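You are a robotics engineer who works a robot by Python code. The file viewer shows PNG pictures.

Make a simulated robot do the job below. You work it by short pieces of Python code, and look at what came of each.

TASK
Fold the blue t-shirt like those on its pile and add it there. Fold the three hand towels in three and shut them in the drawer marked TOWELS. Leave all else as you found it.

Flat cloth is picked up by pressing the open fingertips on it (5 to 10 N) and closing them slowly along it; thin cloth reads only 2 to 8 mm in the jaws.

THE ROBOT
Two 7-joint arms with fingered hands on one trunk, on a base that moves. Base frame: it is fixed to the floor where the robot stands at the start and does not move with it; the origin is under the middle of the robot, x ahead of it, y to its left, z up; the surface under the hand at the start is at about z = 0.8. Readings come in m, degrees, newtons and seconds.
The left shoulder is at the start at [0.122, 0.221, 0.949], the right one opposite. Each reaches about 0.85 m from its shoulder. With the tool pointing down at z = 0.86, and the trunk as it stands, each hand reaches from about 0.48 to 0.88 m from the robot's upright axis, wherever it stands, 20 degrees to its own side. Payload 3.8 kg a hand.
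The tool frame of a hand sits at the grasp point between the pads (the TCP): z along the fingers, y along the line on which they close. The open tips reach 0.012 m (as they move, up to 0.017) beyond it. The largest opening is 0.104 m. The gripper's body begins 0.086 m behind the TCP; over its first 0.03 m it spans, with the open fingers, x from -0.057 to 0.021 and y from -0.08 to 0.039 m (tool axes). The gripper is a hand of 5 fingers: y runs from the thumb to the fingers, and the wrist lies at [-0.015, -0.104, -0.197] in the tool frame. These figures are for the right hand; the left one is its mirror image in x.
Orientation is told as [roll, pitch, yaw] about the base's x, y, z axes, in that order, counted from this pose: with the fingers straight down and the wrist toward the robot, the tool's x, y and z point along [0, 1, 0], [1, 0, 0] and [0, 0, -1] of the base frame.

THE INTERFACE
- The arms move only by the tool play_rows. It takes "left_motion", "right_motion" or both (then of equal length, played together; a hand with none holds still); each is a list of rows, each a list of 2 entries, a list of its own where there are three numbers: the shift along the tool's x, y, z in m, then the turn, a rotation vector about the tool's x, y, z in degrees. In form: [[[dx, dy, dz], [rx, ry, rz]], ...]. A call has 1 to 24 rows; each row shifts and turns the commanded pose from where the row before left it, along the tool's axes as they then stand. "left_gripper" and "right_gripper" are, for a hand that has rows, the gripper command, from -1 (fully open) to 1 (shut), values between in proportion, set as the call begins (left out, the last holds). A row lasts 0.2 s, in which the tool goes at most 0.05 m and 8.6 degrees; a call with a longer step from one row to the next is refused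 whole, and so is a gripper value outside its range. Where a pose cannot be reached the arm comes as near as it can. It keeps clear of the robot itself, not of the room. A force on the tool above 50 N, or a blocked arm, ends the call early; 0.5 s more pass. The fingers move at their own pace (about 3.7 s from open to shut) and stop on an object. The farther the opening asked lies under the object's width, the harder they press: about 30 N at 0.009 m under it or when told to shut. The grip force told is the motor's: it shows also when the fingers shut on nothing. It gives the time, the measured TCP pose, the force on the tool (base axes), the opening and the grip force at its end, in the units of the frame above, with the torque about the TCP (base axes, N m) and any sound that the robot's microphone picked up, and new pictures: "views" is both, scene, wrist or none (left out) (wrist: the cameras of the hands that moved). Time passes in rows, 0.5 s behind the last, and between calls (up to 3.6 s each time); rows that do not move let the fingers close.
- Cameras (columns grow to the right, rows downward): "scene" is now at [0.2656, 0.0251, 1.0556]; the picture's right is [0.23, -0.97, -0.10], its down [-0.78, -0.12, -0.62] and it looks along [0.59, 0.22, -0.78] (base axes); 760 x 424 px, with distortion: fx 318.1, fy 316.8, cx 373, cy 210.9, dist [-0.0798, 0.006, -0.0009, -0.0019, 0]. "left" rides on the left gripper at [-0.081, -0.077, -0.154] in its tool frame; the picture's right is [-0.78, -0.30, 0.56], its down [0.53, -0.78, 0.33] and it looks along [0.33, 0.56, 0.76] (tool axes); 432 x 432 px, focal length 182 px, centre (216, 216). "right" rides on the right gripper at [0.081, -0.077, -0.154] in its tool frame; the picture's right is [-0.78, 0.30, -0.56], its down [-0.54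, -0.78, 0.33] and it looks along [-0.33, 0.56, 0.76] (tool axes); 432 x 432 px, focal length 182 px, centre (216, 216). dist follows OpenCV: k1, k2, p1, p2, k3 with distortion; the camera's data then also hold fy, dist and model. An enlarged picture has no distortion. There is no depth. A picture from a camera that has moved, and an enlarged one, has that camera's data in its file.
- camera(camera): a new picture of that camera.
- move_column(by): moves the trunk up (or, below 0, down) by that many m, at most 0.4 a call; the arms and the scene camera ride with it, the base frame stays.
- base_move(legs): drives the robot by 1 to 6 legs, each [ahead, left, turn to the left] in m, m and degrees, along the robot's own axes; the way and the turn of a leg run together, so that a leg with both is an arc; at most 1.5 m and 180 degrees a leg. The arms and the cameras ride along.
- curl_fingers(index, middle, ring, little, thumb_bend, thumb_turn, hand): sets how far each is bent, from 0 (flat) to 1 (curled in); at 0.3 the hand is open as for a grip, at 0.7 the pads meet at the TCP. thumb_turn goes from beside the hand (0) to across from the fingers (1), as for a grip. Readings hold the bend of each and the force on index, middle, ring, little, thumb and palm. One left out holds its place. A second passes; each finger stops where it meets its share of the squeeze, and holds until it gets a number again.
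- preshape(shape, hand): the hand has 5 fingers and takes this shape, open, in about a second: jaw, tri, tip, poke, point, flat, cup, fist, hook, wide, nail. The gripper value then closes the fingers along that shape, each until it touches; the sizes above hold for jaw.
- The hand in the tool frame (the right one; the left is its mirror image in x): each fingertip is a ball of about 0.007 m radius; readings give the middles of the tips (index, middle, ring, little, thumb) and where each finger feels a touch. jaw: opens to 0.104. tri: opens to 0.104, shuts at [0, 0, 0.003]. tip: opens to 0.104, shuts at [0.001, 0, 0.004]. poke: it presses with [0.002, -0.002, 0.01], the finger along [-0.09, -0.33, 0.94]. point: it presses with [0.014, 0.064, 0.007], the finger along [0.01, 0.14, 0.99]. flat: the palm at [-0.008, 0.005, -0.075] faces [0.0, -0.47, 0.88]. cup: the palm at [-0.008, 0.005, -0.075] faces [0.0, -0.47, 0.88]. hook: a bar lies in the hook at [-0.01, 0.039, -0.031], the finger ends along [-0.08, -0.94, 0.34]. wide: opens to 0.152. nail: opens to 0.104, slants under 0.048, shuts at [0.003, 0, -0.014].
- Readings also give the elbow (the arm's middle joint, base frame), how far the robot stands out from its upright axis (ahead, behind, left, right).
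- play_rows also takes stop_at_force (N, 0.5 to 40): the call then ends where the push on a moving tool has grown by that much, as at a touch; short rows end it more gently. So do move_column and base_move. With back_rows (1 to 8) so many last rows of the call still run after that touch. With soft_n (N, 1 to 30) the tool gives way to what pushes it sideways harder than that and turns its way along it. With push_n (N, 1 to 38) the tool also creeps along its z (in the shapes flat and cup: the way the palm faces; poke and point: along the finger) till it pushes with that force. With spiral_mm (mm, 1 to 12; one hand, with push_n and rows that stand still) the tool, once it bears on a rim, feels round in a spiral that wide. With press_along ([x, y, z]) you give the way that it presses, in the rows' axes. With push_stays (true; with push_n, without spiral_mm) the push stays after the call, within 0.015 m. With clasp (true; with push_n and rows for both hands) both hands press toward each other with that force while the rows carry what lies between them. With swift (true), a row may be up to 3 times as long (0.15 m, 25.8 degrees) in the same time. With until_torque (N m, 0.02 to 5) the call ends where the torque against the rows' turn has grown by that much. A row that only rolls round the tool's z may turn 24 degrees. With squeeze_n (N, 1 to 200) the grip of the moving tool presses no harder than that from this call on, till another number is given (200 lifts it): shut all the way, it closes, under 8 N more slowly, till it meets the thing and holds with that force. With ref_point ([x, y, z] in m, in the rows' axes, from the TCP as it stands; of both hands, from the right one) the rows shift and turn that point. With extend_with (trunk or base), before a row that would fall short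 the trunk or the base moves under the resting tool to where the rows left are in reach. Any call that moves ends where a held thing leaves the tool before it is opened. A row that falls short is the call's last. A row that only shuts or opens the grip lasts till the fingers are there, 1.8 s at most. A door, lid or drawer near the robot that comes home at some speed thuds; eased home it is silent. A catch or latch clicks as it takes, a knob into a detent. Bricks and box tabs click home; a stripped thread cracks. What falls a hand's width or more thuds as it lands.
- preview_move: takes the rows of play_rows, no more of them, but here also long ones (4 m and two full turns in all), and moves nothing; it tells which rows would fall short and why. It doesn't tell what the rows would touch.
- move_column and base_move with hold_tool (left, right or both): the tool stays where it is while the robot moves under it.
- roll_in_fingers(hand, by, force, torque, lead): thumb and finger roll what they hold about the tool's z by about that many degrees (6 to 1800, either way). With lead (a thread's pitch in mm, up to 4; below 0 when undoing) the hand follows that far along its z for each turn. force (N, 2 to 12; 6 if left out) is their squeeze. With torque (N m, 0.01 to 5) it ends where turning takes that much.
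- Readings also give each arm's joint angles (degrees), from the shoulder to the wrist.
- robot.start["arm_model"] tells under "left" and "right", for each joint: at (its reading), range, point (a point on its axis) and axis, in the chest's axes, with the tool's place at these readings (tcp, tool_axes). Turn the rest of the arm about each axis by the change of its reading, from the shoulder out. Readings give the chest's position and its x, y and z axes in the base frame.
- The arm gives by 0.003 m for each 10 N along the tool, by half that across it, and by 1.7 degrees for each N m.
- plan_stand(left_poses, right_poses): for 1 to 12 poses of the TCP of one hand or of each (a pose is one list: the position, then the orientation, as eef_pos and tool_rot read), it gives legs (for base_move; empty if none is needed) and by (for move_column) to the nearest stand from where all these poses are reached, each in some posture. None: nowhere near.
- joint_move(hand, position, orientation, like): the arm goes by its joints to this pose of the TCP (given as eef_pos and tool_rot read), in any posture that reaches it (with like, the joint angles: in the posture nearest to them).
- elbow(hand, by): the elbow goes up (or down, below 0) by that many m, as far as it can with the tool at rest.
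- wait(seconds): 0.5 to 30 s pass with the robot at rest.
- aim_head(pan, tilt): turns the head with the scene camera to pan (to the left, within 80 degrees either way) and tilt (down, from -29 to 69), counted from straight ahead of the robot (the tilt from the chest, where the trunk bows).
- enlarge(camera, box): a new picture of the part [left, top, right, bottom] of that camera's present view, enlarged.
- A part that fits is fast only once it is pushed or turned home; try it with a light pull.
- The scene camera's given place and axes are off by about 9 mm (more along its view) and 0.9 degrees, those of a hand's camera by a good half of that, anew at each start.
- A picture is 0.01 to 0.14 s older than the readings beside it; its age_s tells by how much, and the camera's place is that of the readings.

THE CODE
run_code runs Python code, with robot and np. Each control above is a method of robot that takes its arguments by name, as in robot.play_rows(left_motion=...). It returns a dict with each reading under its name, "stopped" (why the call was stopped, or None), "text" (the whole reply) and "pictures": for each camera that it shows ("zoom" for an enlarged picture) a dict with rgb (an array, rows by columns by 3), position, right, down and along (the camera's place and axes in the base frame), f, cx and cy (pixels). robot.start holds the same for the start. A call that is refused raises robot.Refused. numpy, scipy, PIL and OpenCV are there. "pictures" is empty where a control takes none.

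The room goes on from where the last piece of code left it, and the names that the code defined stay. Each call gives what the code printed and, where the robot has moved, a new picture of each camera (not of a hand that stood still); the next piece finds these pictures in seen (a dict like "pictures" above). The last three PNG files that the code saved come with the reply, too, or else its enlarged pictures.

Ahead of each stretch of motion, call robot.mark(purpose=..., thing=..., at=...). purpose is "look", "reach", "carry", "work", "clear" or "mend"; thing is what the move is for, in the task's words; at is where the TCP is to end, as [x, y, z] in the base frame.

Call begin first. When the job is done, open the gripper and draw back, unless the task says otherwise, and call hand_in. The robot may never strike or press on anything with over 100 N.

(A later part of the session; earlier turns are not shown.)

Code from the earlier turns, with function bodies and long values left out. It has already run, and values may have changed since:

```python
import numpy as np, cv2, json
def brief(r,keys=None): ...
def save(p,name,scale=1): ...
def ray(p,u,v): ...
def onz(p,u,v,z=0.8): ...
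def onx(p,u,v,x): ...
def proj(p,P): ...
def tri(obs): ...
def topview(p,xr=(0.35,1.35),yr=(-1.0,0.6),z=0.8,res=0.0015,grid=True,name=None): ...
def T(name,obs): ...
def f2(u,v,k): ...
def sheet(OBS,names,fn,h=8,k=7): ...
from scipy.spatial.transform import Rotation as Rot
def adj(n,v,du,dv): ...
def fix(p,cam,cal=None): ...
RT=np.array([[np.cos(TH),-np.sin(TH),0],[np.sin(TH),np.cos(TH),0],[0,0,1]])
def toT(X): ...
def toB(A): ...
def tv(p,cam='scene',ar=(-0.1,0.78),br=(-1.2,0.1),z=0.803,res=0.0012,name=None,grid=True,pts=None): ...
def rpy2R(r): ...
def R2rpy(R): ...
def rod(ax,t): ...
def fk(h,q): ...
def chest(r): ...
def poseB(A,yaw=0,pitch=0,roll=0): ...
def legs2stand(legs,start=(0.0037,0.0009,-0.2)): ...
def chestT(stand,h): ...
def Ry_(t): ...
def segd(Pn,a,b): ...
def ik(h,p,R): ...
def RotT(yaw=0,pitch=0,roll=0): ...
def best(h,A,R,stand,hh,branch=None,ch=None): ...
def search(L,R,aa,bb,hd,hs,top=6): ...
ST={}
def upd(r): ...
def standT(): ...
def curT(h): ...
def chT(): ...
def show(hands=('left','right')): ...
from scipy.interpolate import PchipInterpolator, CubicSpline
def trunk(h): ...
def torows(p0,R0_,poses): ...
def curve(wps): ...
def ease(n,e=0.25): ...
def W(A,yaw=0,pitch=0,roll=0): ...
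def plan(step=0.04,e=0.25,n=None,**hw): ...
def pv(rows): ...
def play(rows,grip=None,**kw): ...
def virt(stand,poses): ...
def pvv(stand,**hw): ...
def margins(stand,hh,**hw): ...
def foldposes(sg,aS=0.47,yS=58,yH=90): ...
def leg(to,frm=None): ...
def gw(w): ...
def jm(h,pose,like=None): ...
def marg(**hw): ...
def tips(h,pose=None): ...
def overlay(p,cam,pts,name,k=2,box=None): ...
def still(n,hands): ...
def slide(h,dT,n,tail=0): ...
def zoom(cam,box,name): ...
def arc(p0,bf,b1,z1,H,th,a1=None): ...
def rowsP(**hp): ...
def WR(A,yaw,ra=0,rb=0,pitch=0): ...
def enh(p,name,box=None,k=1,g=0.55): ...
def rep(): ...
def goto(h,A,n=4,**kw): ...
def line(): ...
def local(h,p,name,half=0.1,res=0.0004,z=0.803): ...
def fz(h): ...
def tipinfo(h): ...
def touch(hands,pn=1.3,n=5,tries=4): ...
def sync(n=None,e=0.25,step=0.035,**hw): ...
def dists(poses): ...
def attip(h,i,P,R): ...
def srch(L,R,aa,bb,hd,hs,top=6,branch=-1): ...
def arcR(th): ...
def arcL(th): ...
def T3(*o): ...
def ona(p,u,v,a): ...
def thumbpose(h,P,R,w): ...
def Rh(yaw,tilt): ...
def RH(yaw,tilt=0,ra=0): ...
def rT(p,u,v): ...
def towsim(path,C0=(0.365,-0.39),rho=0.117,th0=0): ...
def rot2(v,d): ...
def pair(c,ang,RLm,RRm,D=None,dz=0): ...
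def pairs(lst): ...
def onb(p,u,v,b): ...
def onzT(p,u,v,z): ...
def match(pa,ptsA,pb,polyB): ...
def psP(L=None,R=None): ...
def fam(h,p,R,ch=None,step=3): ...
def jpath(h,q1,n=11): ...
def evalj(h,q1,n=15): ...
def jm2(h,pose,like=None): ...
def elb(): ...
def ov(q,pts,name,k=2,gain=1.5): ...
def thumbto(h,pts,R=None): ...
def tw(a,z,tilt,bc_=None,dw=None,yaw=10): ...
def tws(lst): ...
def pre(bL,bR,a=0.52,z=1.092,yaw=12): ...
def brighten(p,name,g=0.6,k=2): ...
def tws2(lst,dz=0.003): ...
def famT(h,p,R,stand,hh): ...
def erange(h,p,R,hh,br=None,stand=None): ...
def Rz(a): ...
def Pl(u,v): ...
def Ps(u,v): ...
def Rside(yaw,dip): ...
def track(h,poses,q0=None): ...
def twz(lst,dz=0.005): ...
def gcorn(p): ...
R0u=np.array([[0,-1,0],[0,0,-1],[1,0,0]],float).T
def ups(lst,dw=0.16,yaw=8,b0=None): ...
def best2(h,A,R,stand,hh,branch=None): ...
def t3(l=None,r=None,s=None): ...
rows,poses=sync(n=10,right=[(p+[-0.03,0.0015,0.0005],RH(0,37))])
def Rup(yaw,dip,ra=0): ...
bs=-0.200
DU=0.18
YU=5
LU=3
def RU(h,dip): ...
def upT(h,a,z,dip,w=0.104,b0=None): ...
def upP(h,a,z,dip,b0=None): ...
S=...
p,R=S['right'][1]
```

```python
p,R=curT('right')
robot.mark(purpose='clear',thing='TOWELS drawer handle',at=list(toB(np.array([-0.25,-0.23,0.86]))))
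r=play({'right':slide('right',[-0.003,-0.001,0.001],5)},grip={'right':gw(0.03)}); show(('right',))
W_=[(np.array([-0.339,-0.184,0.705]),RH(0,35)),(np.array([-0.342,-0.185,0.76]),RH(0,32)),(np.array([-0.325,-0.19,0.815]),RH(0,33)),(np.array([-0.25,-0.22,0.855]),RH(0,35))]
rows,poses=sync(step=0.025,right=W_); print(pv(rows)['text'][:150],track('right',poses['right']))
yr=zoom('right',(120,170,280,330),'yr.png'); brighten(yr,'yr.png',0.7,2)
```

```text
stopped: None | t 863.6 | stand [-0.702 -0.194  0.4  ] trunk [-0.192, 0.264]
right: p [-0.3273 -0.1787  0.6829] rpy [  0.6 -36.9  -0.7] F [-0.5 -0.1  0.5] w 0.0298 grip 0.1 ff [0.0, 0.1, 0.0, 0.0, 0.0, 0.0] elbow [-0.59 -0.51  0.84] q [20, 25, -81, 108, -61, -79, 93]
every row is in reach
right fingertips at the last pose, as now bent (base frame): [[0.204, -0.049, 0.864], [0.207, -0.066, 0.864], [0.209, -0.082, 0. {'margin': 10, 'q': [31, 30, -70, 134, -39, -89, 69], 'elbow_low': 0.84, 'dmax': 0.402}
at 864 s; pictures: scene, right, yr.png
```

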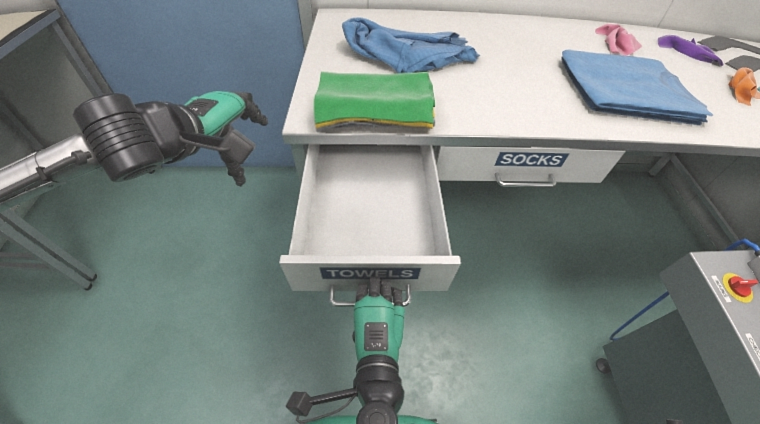

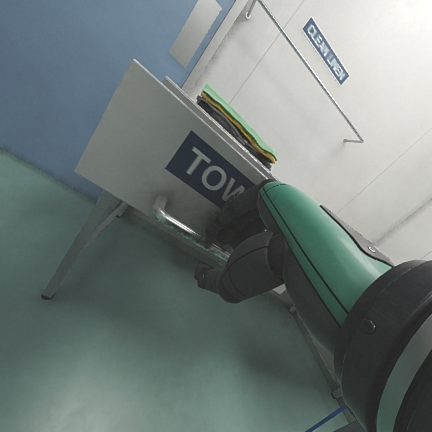

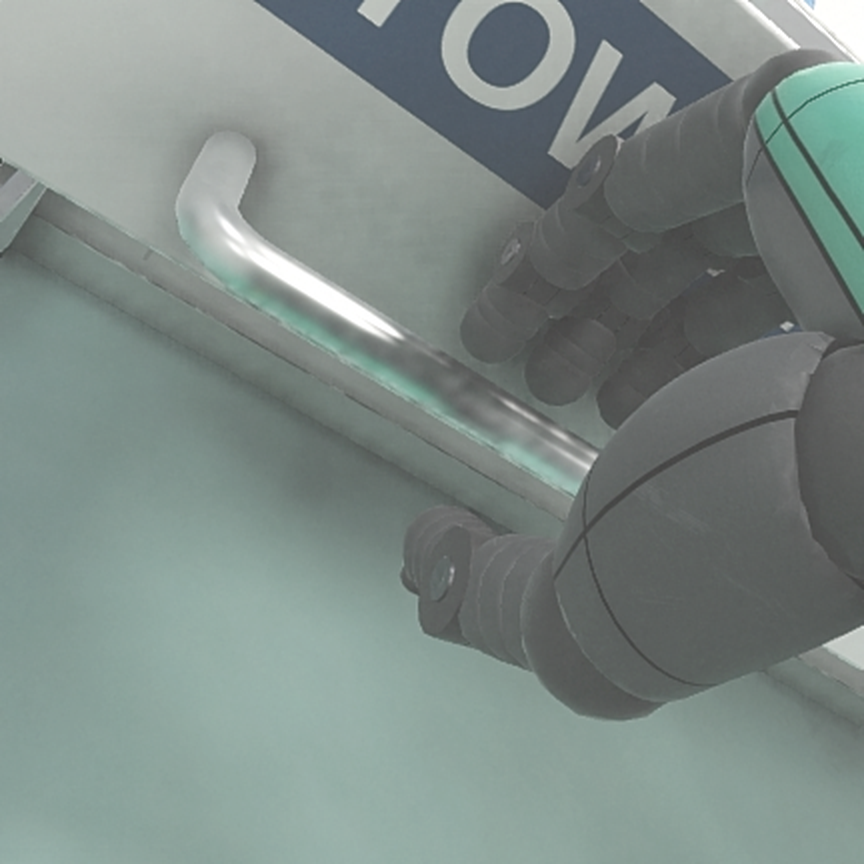

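```python
r=play(rows); show(('right',))
def rollpath(h,p0,R0_,wps,R1,n,sign,e=0.25):
    sg=1 if h=='left' else -1
    u=-np.array([sg*0.015,-0.1044,-0.1973]); u/=np.linalg.norm(u)
    a0,a1=R0_@u,R1@u; ax=np.cross(a0,a1); ang=np.arctan2(np.linalg.norm(ax),a0@a1); ax/=np.linalg.norm(ax)
    Rs=Rot.from_rotvec(ax*ang).as_matrix()@R0_; phi=Rot.from_matrix(Rs.T@R1).as_rotvec()@u
    if np.sign(phi)!=sign: phi+=sign*2*np.pi
    P=np.array([p0]+list(wps)); fp=PchipInterpolator(np.linspace(0,1,len(P)),P)
    return [(fp(t),Rot.from_rotvec(ax*ang*t).as_matrix()@R0_@Rot.from_rotvec(u*phi*t).as_matrix()) for t in np.minimum(ease(n,e),1)],np.degrees(phi)
fwd=0.092
endL=upT('left',0.045-fwd,0.925,52); endR=upT('right',0.045-fwd,0.925,52)
for sgn in(1,-1):
    PR,ph=rollpath('right',*curT('right'),[(-0.15,-0.31,0.89),(-0.10,-0.34,0.90),endR[0]],endR[1],27,sgn,e=0.15)
    PL,ph2=rollpath('left',*curT('left'),[(-0.125,-0.02,0.90),(-0.10,-0.05,0.90),endL[0]],endL[1],27,-sgn,e=0.15)
    print(sgn,round(ph),round(ph2),track('right',PR),track('left',PL))
```

```text
stopped: None | t 866.1 | stand [-0.702 -0.194  0.4  ] trunk [-0.192, 0.264]
right: p [-0.2494 -0.2194  0.8541] rpy [  0.1 -34.7   0.2] F [-0.5 -0.   0.6] w 0.0298 grip 0.0 ff [0.1, 0.1, 0.0, 0.0, 0.1, 0.0] elbow [-0.54 -0.54  0.86] q [30, 30, -63, 132, -35, -83, 66]
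1 178 -186 {'margin': -7, 'q': [60, -30, 15, 77, -32, -120, 170], 'elbow_low': 0.853, 'dmax': 0.521} {'margin': -53, 'q': [91, 24, -76, 76, 81, -94, 225], 'elbow_low': 1.044, 'dmax': 0.526}
-1 -182 174 {'margin': 11, 'q': [34, 33, -61, 133, -27, -83, 59], 'elbow_low': 0.865, 'dmax': 0.521} {'margin': 18, 'q': [64, 68, -62, 126, 31, -55, 55], 'elbow_low': 1.044, 'dmax': 0.526}
at 866 s; pictures: scene, right
```

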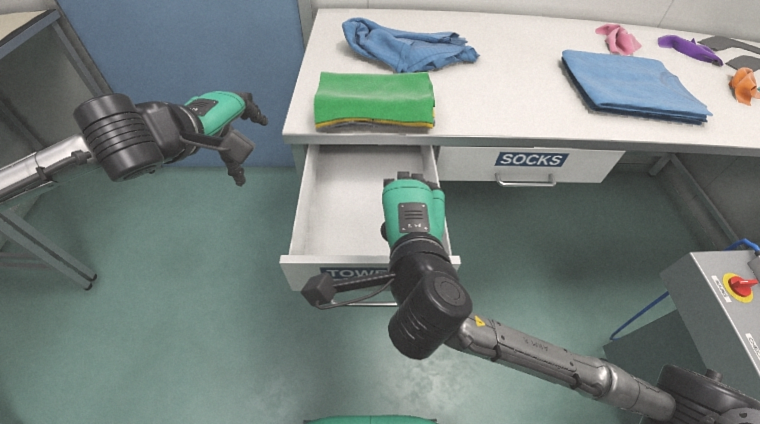

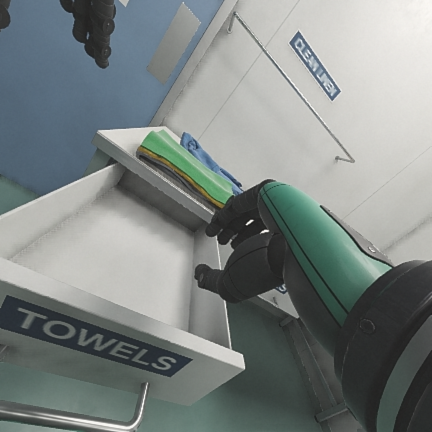

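```python
def handpts(h,p,R):
    sg=-1 if h=='left' else 1
    P=np.array([[0.081,-0.077,-0.154],[0,-0.06,0],[0.006,0.066,0],[-0.05,0.06,-0.02],[-0.057,0.0,-0.1],[0.02,0.03,-0.1],[0,-0.075,-0.1],[-0.015,-0.104,-0.197]])*[sg,1,1]
    return p+P@R.T
n=28
PR,_=rollpath('right',*curT('right'),[(-0.15,-0.31,0.89),(-0.10,-0.34,0.90),endR[0]],endR[1],n,-1,e=0.15)
PL,_=rollpath('left',*curT('left'),[(-0.125,-0.02,0.90),(-0.10,-0.05,0.90),endL[0]],endL[1],n,1,e=0.15)
A=np.array([handpts('left',*x) for x in PL]); B=np.array([handpts('right',*x) for x in PR])
print('minz',A[...,2].min(),B[...,2].min(),'max a',A[...,0].max(),B[...,0].max(),'gap',np.linalg.norm(A[:,:,None]-B[:,None],axis=-1).min((1,2)).round(2))
rows=rowsP(left=PL,right=PR); print(max(np.linalg.norm(x[1]) for h in rows for x in rows[h]))
print(pv(rows)['text'][:400])
print(track('right',PR[:]),track('right',PR[-1:],np.array([94,18,-91,58,90,-84,-145.])))
```

```text
minz 0.8490367609196754 0.822446866507921 max a -0.04814079067645577 -0.04814079067645576 gap [0.16 0.15 0.15 0.16 0.16 0.17 0.17 0.16 0.16 0.15 0.15 0.16 0.16 0.16
 0.15 0.15 0.14 0.13 0.12 0.12 0.11 0.11 0.1  0.1  0.1  0.1  0.09 0.09]
7.631026470927748
every row is in reach
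left fingertips at the last pose, as now bent (base frame): [[0.278, 0.079, 0.854], [0.277, 0.061, 0.854], [0.275, 0.044, 0.857], [0.267, 0.03, 0.873], [0.362, 0.084, 0.923]]
right fingertips at the last pose, as now bent (base frame): [[0.336, -0.112, 0.874], [0.332, -0.095, 0.875], [0.325, -0.081, 0.879], [0.312, -0.068, 0.887], [0.368, -0.098, 0.903]]
{'margin': 11, 'q': [34, 33, -62, 133, -28, -83, 60], 'elbow_low': 0.865, 'dmax': 0.521} {'margin': 28, 'q': [100, 28, -90, 77, 91, -87, -135], 'elbow_low': 1.109, 'dmax': 0.521}
at 866 s; pictures: scene
```

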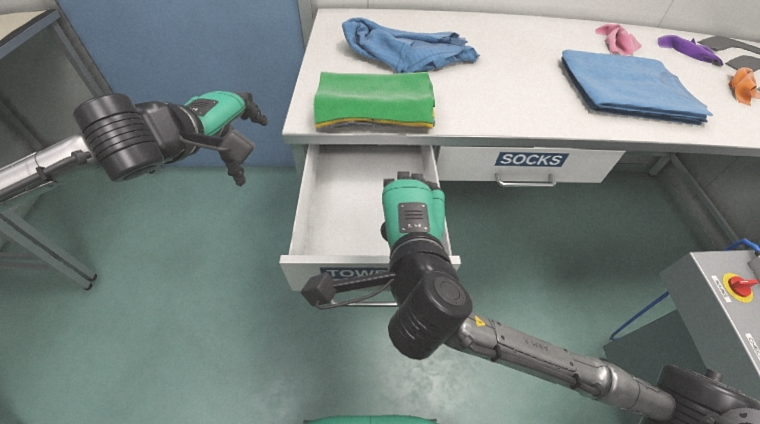

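```python
robot.mark(purpose='reach',thing='stack of three hand towels',at=list(toB(S['right'][1][0])))
r=play(rows,grip={'left':-1,'right':-1}); show()
```

```text
stopped: None | t 873.0 | stand [-0.702 -0.194  0.4  ] trunk [-0.192, 0.264]
left: p [-0.0968 -0.1085  0.8905] rpy [  3.9  38.2 177. ] F [0.7 0.6 0.1] w 0.0977 grip 0.0 ff [0.0, 0.0, 0.1, 0.1, 0.1, 0.0] elbow [-0.37  0.13  1.1 ] q [97, 25, -85, 77, 87, -90, -134]
right: p [-0.0959 -0.2925  0.8909] rpy [  -3.8   38.4 -177.3] F [-0.2  0.   0.4] w 0.0964 grip 0.0 ff [0.1, 0.0, 0.1, 0.1, 0.0, 0.0] elbow [-0.37 -0.52  1.07] q [89, 27, -73, 78, 79, -96, -136]
at 873 s; pictures: scene, right, left
```

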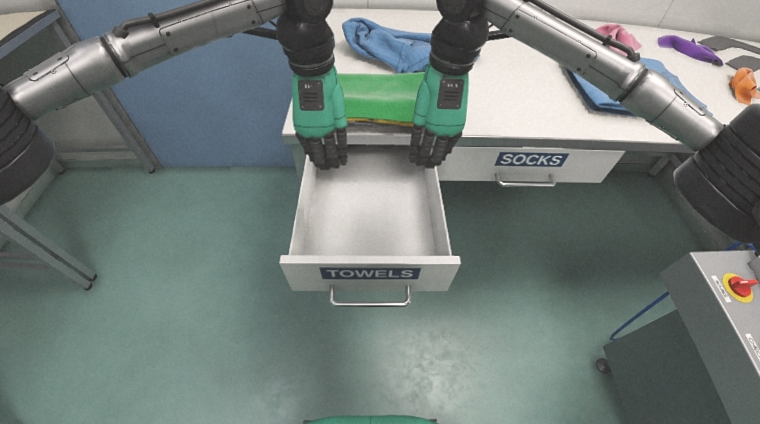

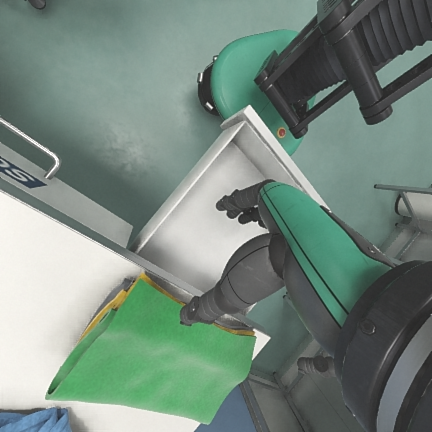

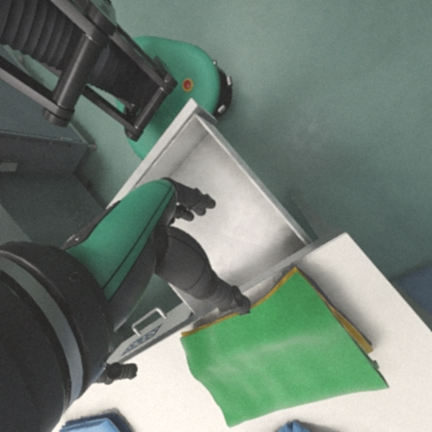

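```python
sl=fix(seen['left'],'left'); sr=fix(seen['right'],'right')
print('knee bar ends',T3((sl,135,133),(sr,263,80)),T3((sl,168,82),(sr,299,130)))
print('upper bar',T3((sl,55,112),(sr,335,15)),T3((sl,95,40),(sr,376,112)))
print('drawer corners',T3((sl,191,99),(sr,330,205)))
yl=zoom('left',(170,250,400,432),'yl.png'); brighten(yl,'yl.png',0.8,2)
yr=zoom('right',(35,250,265,432),'yr.png'); brighten(yr,'yr.png',0.8,2)
ql=fix(yl,'left'); qr=fix(yr,'right')
```

```text
knee bar ends (array([-0.5438, -0.3032,  0.4634]), [0.0002, 0.0002]) (array([-0.5458, -0.0968,  0.4671]), [0.0004, 0.0004])
upper bar (array([-0.5592, -0.3108,  0.7107]), [0.0026, 0.0026]) (array([-0.5166, -0.1139,  0.7363]), [0.002, 0.002])
drawer corners (array([-0.3017, -0.0523,  0.7449]), [0.0059, 0.0059])
at 876 s; pictures: yl.png, yr.png
```

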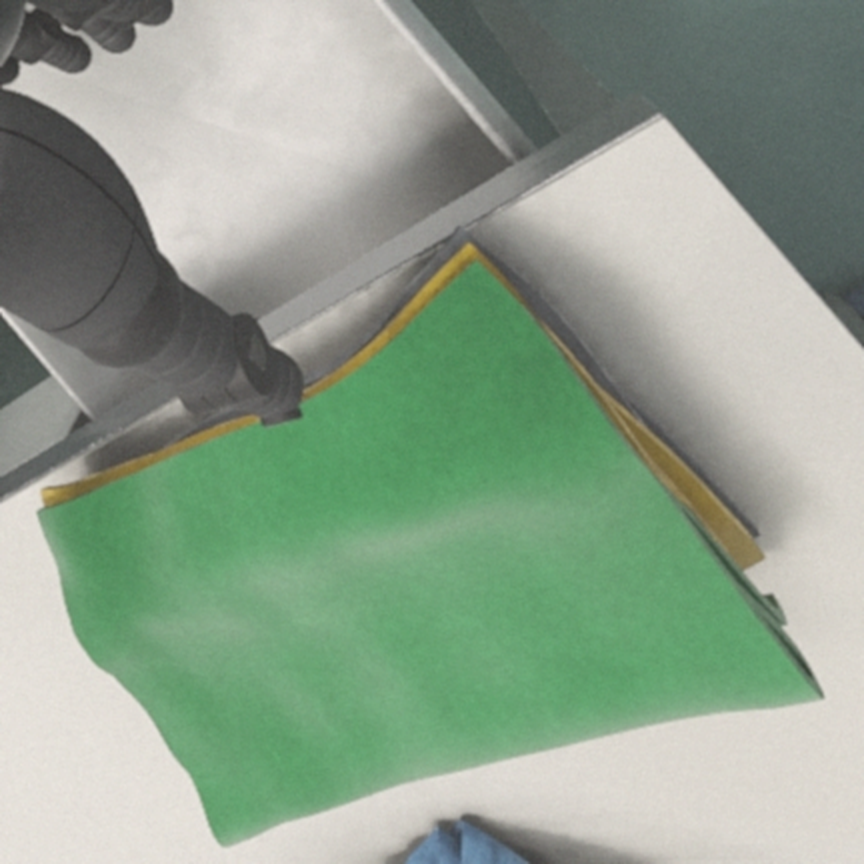

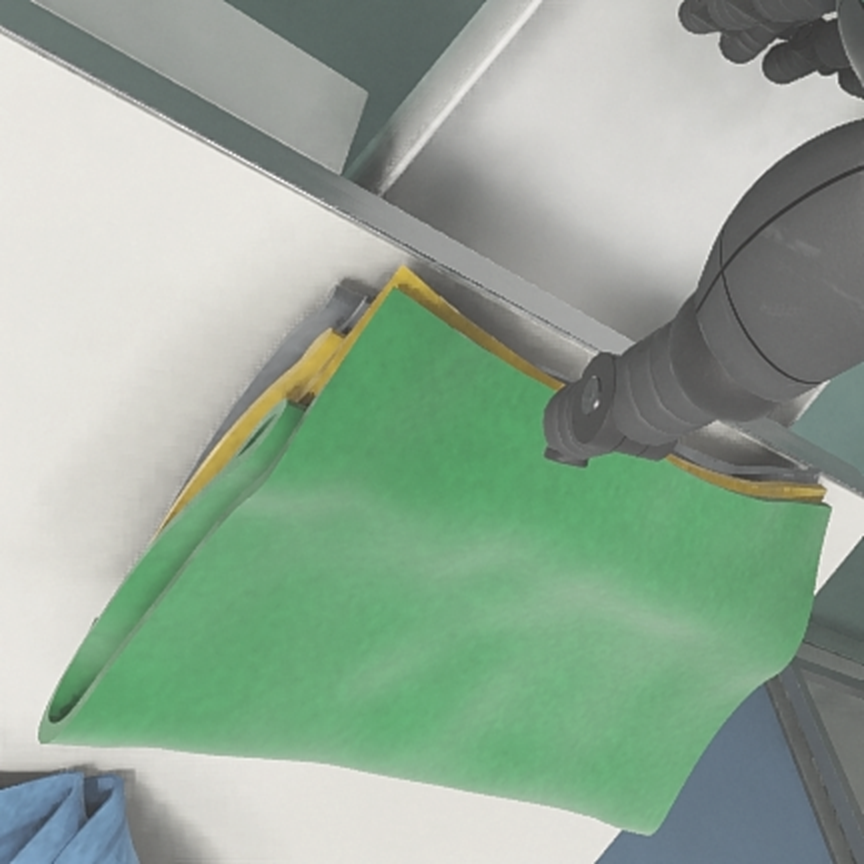

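```python
for nme,l,r_ in [('nearL',(476,259),(830,506)),('nearR',(40,510),(396,287)),('farL',(822,697),(652,834)),('farR',(222,845),(42,740)),('yelR',(42,490),(403,265)),('greyL',(463,228),(818,470))]:
    print(nme,t3(l,r_))
print('table corner',onzT(ql,662/2,116/2,0.8),'edge L',onzT(ql,300/2,330/2,0.8),'edge R',onzT(qr,100/2,85/2,0.8),onzT(qr,500/2,298/2,0.8))
print('grey fold R',onzT(qr,340/2,285/2,0.806),'yellow fold R',onzT(qr,335/2,330/2,0.828),'green fold R',onzT(qr,288/2,402/2,0.85))
print('yellow tail L',onzT(ql,763/2,558/2,0.81))
print('right side'); match(ql,[(60/2,580/2),(75/2,635/2),(115/2,675/2),(160/2,730/2),(200/2,785/2)],qr,np.array([(396,287),(310,405),(265,482),(200,545),(130,630),(70,720)])/2)
print('left side'); match(qr,[(820/2,570/2),(800/2,645/2),(765/2,682/2),(720/2,730/2),(680/2,790/2)],ql,np.array([(476,259),(560,350),(640,455),(700,535),(780,630),(822,697)])/2)
```

```text
nearL (array([-0.004 , -0.0813,  0.8384]), [0.0023, 0.0023])
nearR (array([-0.0019, -0.3133,  0.84  ]), [0.0026, 0.0026])
farL (array([ 0.1399, -0.0794,  0.8709]), [0.0007, 0.0007])
farR (array([ 0.1449, -0.3181,  0.8723]), [0.0008, 0.0008])
yelR (array([-0.0056, -0.314 ,  0.8323]), [0.0025, 0.0025])
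greyL (array([-0.0078, -0.0819,  0.822 ]), [0.0026, 0.0026])
table corner [ 0.007 -0.01   0.8  ] edge L [ 0.008 -0.172  0.8  ] edge R [ 0.004 -0.421  0.8  ] [ 0.002 -0.263  0.8  ]
grey fold R [ 0.024 -0.32   0.806] yellow fold R [ 0.026 -0.317  0.828] green fold R [ 0.039 -0.32   0.85 ]
yellow tail L [ 0.163 -0.08   0.81 ]
right side
(30.0, 290.0) [162. 193.] (array([ 0.0256, -0.3155,  0.8541]), [0.0001, 0.0001])
(37.5, 317.5) [141. 227.] (array([ 0.0427, -0.3155,  0.8646]), [0.0002, 0.0002])
(57.5, 337.5) [116. 257.] (array([ 0.0675, -0.3148,  0.8632]), [0.0001, 0.0001])
(80.0, 365.0) [ 81. 296.] (array([ 0.0986, -0.3161,  0.8629]), [0.0001, 0.0001])
(100.0, 392.5) [ 52. 334.] (array([ 0.1251, -0.3153,  0.8655]), [0.0001, 0.0001])
left side
(410.0, 285.0) [262. 156.] (array([ 0.0148, -0.0775,  0.8507]), [0.0003, 0.0003])
(400.0, 322.5) [300. 201.] (array([ 0.041 , -0.0747,  0.8636]), [0.0001, 0.0001])
(382.5, 341.0) [322. 231.] (array([ 0.0632, -0.0761,  0.8633]), [0.0001, 0.0001])
(360.0, 365.0) [352. 269.] (array([ 0.0919, -0.078 ,  0.8632]), [0.0001, 0.0001])
(340.0, 395.0) [388. 313.] (array([ 0.1213, -0.0774,  0.8663]), [0.0002, 0.0002])
at 876 s; pictures: none, as the robot has not moved
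```

```python
bs=-0.197
r=upd(robot.base_move(legs=[leg((-0.61,-0.195,0))])); 
W={h:[upT(h,0.072,0.905,55),upT(h,0.077,0.880,55)] for h in('left','right')}
rows,poses=sync(step=0.012,**W); print(pv(rows)['text'][:80])
for h in poses: print(h,track(h,poses[h]), np.round(tips(h,poses[h][-1]),3).tolist())
r=play(rows); show()
ys=zoom('scene',(260,60,500,220),'ys.png'); brighten(ys,'ys.png',0.8,1.5)
```

```text
every row is in reach
left fingertips at the last pose, as now bent (base frame)
left {'margin': 25, 'q': [97, 22, -86, 67, 88, -90, -140], 'elbow_low': 1.081, 'dmax': 0.564} [[-0.018, -0.096, 0.811], [-0.02, -0.114, 0.811], [-0.024, -0.13, 0.814], [-0.034, -0.143, 0.833], [0.076, -0.107, 0.881]]
right {'margin': 18, 'q': [89, 24, -72, 74, 78, -97, -138], 'elbow_low': 1.055, 'dmax': 0.564} [[-0.019, -0.298, 0.811], [-0.021, -0.281, 0.812], [-0.023, -0.265, 0.815], [-0.034, -0.251, 0.833], [0.076, -0.287, 0.881]]
stopped: None | t 882.0 | stand [-0.613 -0.195 -0.2  ] trunk [-0.193, 0.264]
left: p [ 0.026  -0.1039  0.8478] rpy [  3.5  35.3 177. ] F [0.6 0.8 0.2] w 0.0977 grip 0.0 ff [0.0, 0.0, 0.0, 0.1, 0.0, 0.0] elbow [-0.27  0.09  1.08] q [94, 19, -85, 61, 86, -89, -143]
right: p [ 0.0261 -0.2894  0.8481] rpy [  -3.7   35.2 -177. ] F [-0.7  0.   0.6] w 0.0964 grip 0.2 ff [0.0, 0.0, 0.0, 0.0, 0.0, 0.0] elbow [-0.27 -0.48  1.06] q [88, 18, -75, 61, 78, -94, -144]
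at 882 s; pictures: scene, right, left, ys.png
```

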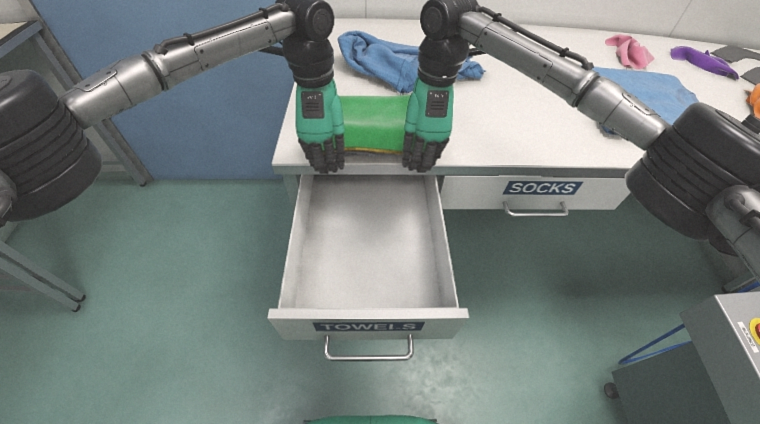

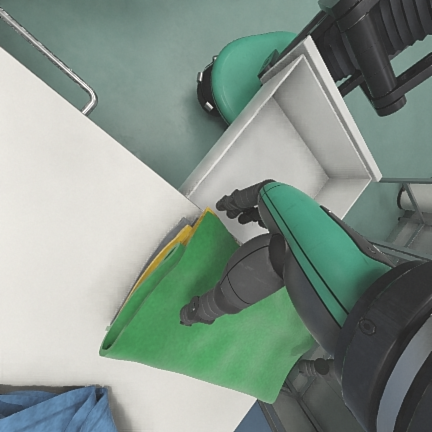

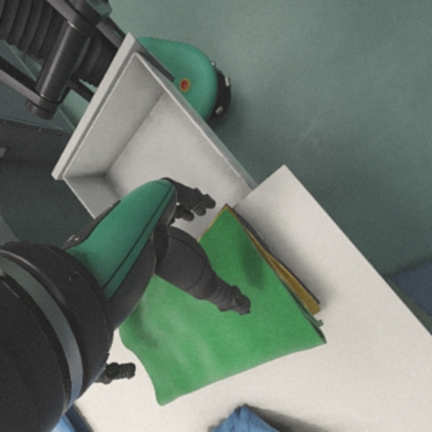

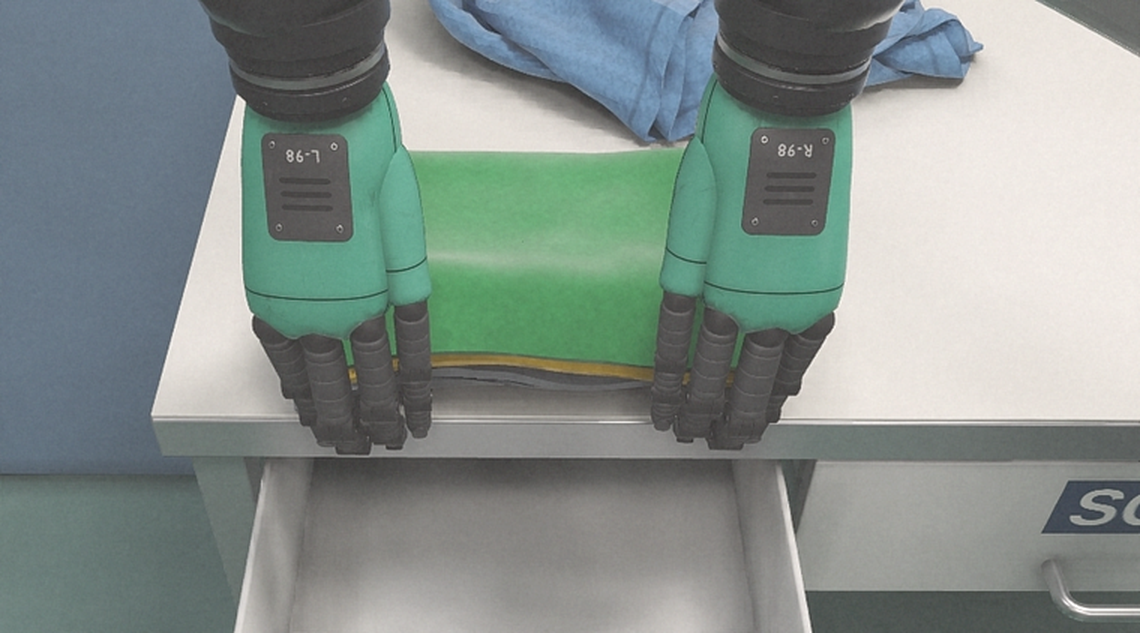

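```python
qs=fix(ys,'scene'); print('edge',onzT(qs,152/1.5,415/1.5,0.8),onzT(qs,550/1.5,418/1.5,0.8),onzT(qs,1000/1.5,421/1.5,0.8))
F0={h:RT.T@np.array(ST[h+'_contact_force']) for h in('left','right')}
def dF(): return {h:np.round(RT.T@np.array(ST[h+'_contact_force'])-F0[h],1).tolist() for h in('left','right')}
robot.mark(purpose='work',thing='stack of three hand towels',at=list(toB(upT('right',0.077,0.85,55)[0])))
r=play({h:slide(h,[0,0,-0.030],8) for h in('left','right')},stop_at_force=2.5); show(); print(dF()); 
for h in('left','right'): print(np.round(tips(h)[[0,4]],3).tolist())
yl=zoom('left',(130,150,350,370),'yl.png'); brighten(yl,'yl.png',0.8,2)
yr=zoom('right',(82,150,302,370),'yr.png'); brighten(yr,'yr.png',0.8,2)
```

```text
edge [-0.001 -0.001  0.8  ] [-0.002 -0.201  0.8  ] [-0.002 -0.43   0.8  ]
stopped: None | t 884.9 | stand [-0.613 -0.195 -0.2  ] trunk [-0.193, 0.264]
left: p [ 0.0263 -0.1044  0.8181] rpy [  3.5  35.3 177.1] F [0.4 0.9 0.8] w 0.0977 grip 0.1 ff [0.1, 0.0, 0.1, 0.0, 0.0, 0.1] elbow [-0.27  0.09  1.06] q [91, 18, -86, 60, 85, -86, -144]
right: p [ 0.0261 -0.2903  0.818 ] rpy [  -3.7   35.2 -177.1] F [-0.6  0.1  0.6] w 0.0964 grip 0.0 ff [0.0, 0.0, 0.1, 0.0, 0.1, 0.0] elbow [-0.27 -0.48  1.04] q [85, 18, -76, 60, 76, -91, -145]
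{'left': [-0.2, 0.0, 0.6], 'right': [0.1, 0.1, 0.0]}
[[-0.019, -0.096, 0.782], [0.076, -0.107, 0.851]]
[[-0.02, -0.299, 0.782], [0.075, -0.288, 0.852]]
at 886 s; pictures: scene, right, left, yl.png, yr.png
```

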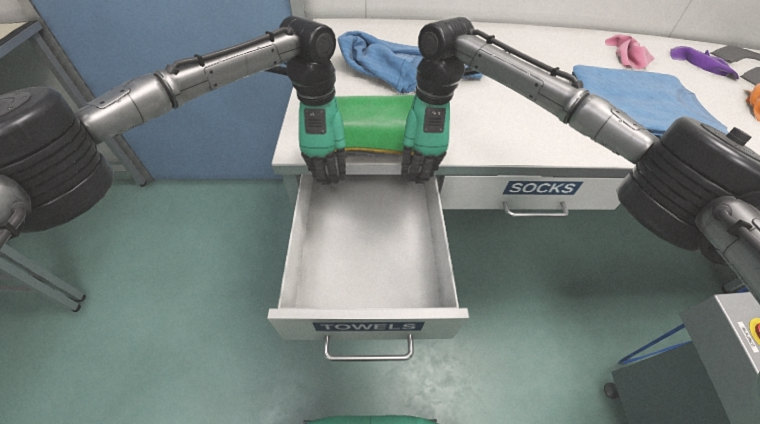

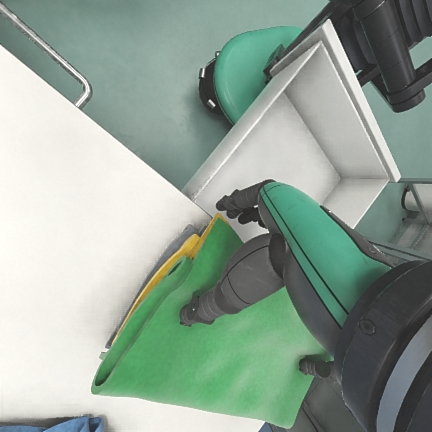

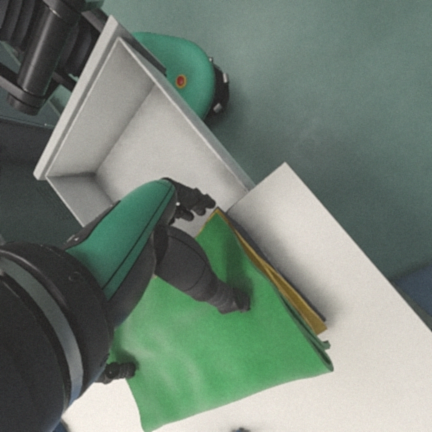

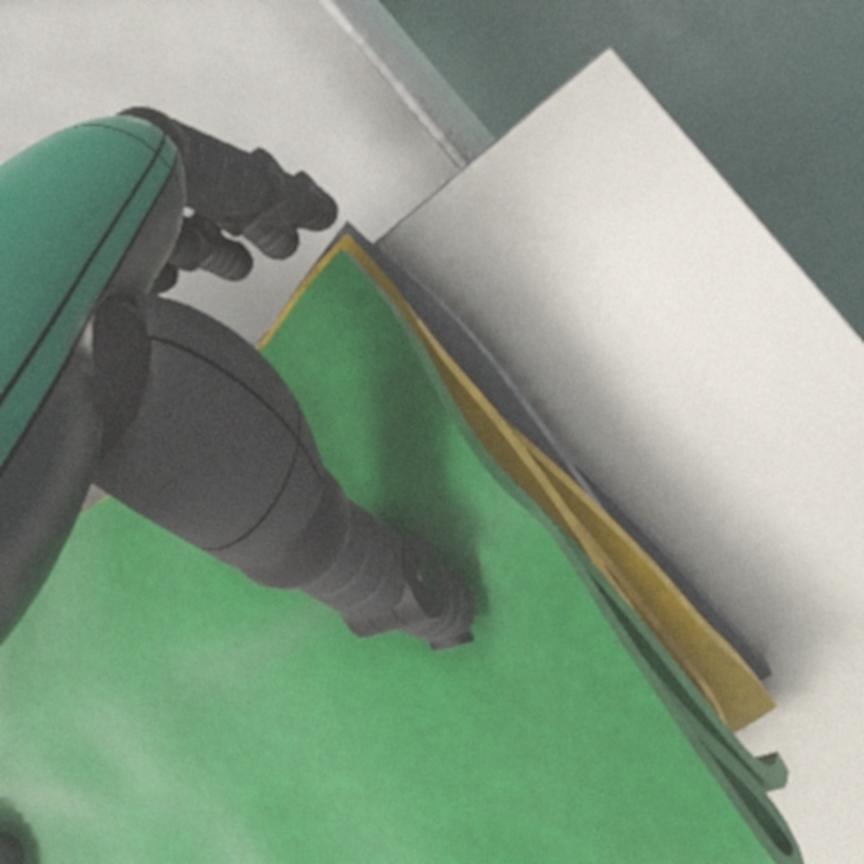

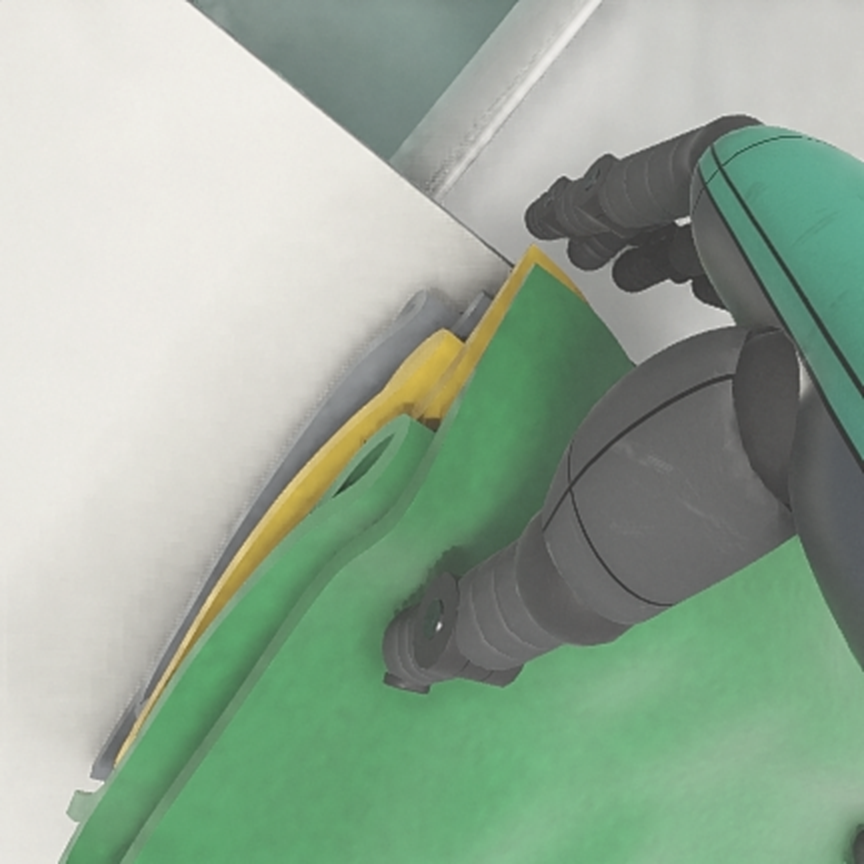

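```python
r=play({h:slide(h,[0,0,-0.009],5,2) for h in('left','right')},stop_at_force=2.5); print(r['stopped'],dF(),[ST.get(h+'_mean force') for h in('left','right')])
for h in('left','right'): print(np.round(tips(h)[[0,4]],3).tolist())
yl=zoom('left',(130,150,350,370),'yl.png'); brighten(yl,'yl.png',0.8,2)
yr=zoom('right',(82,150,302,370),'yr.png'); brighten(yr,'yr.png',0.8,2)
```

```text
None {'left': [0.8, -0.0, 2.5], 'right': [0.9, 0.1, 1.6]} [[0.97, 0.97, 2.66], [0.06, 0.24, 2.1]]
[[-0.019, -0.096, 0.773], [0.073, -0.107, 0.842]]
[[-0.019, -0.298, 0.773], [0.076, -0.287, 0.843]]
at 891 s; pictures: scene, right, left, yl.png, yr.png
```

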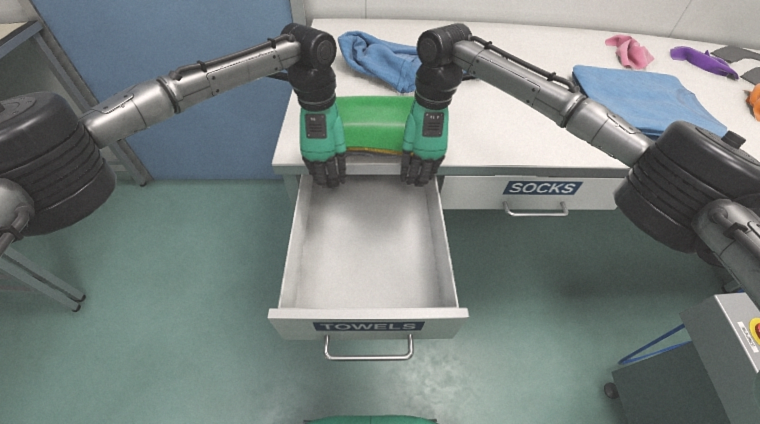

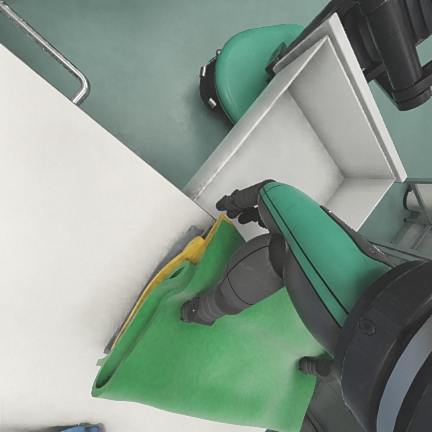

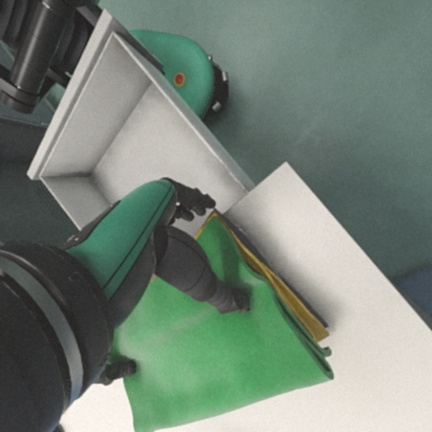

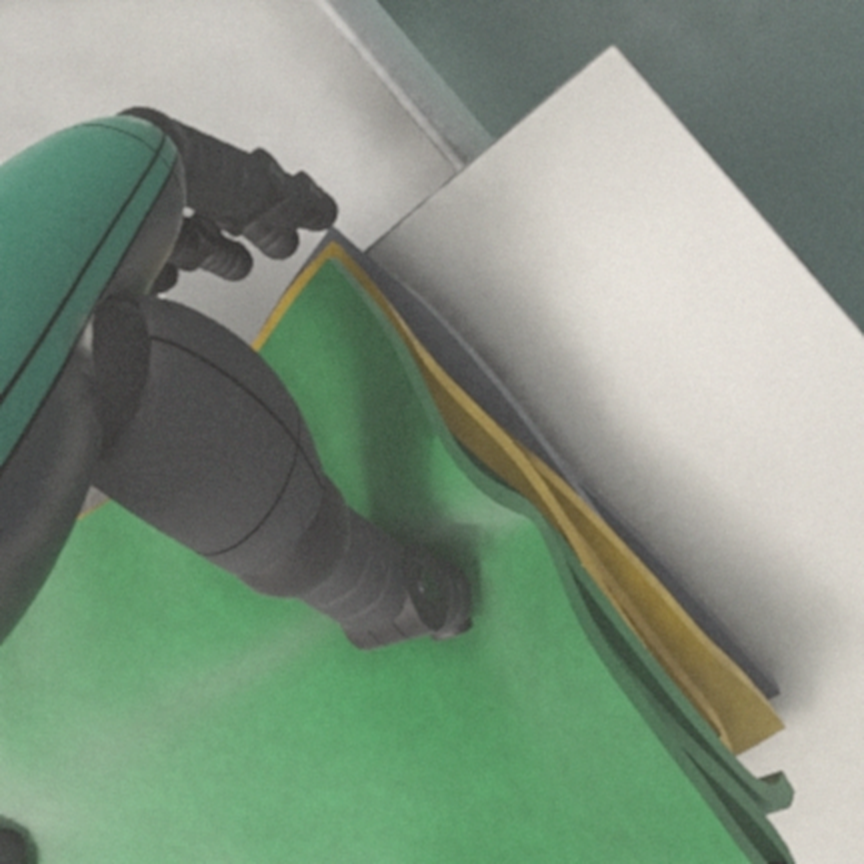

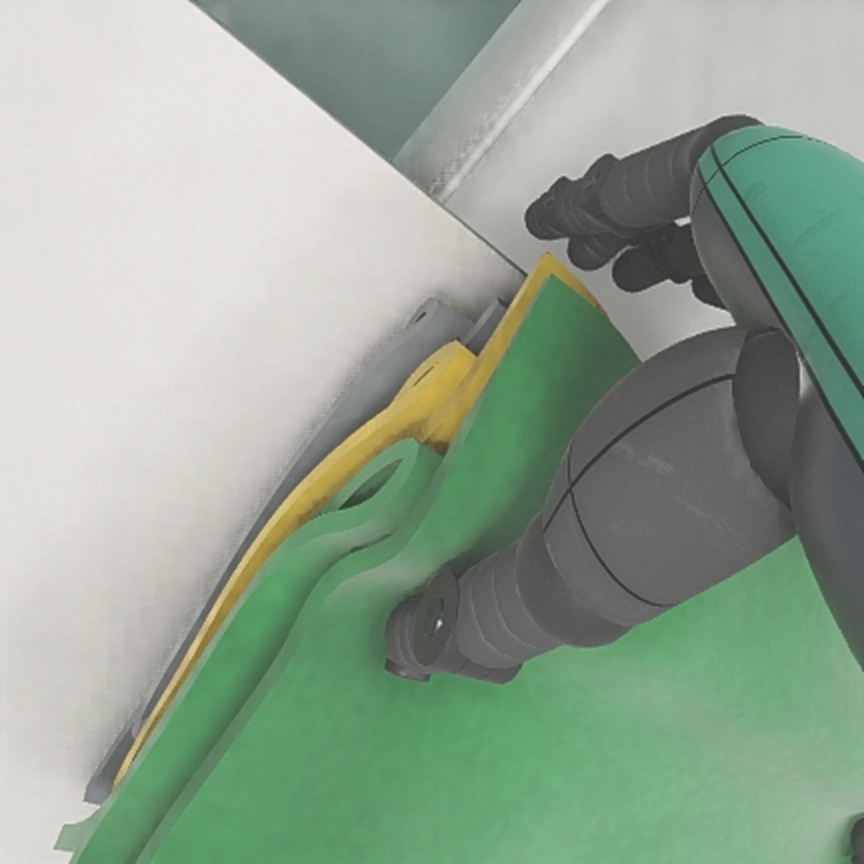

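```python
W={h:[upT(h,0.065,0.843,49),upT(h,0.052,0.843,43)] for h in('left','right')}
rows,poses=sync(n=7,**W)
for h in poses: print(h,track(h,poses[h]), np.round([tips(h,x)[0] for x in poses[h]],3)[:,[0,2]].tolist())
r=play(rows); print(r['stopped'],dF())
yl=zoom('left',(130,150,350,370),'yl.png'); brighten(yl,'yl.png',0.8,2)
yr=zoom('right',(82,150,302,370),'yr.png'); brighten(yr,'yr.png',0.8,2)
```

```text
left {'margin': 29, 'q': [91, 19, -87, 61, 85, -84, -143], 'elbow_low': 1.052, 'dmax': 0.564} [[-0.02, 0.772], [-0.021, 0.769], [-0.022, 0.766], [-0.024, 0.763], [-0.025, 0.76], [-0.026, 0.757], [-0.027, 0.756]]
right {'margin': 26, 'q': [84, 18, -75, 61, 75, -89, -145], 'elbow_low': 1.016, 'dmax': 0.565} [[-0.02, 0.772], [-0.021, 0.769], [-0.022, 0.766], [-0.024, 0.763], [-0.025, 0.76], [-0.027, 0.757], [-0.028, 0.756]]
None {'left': [1.4, -0.5, 2.2], 'right': [1.1, 0.2, 1.8]}
at 897 s; pictures: scene, right, left, yl.png, yr.png
```

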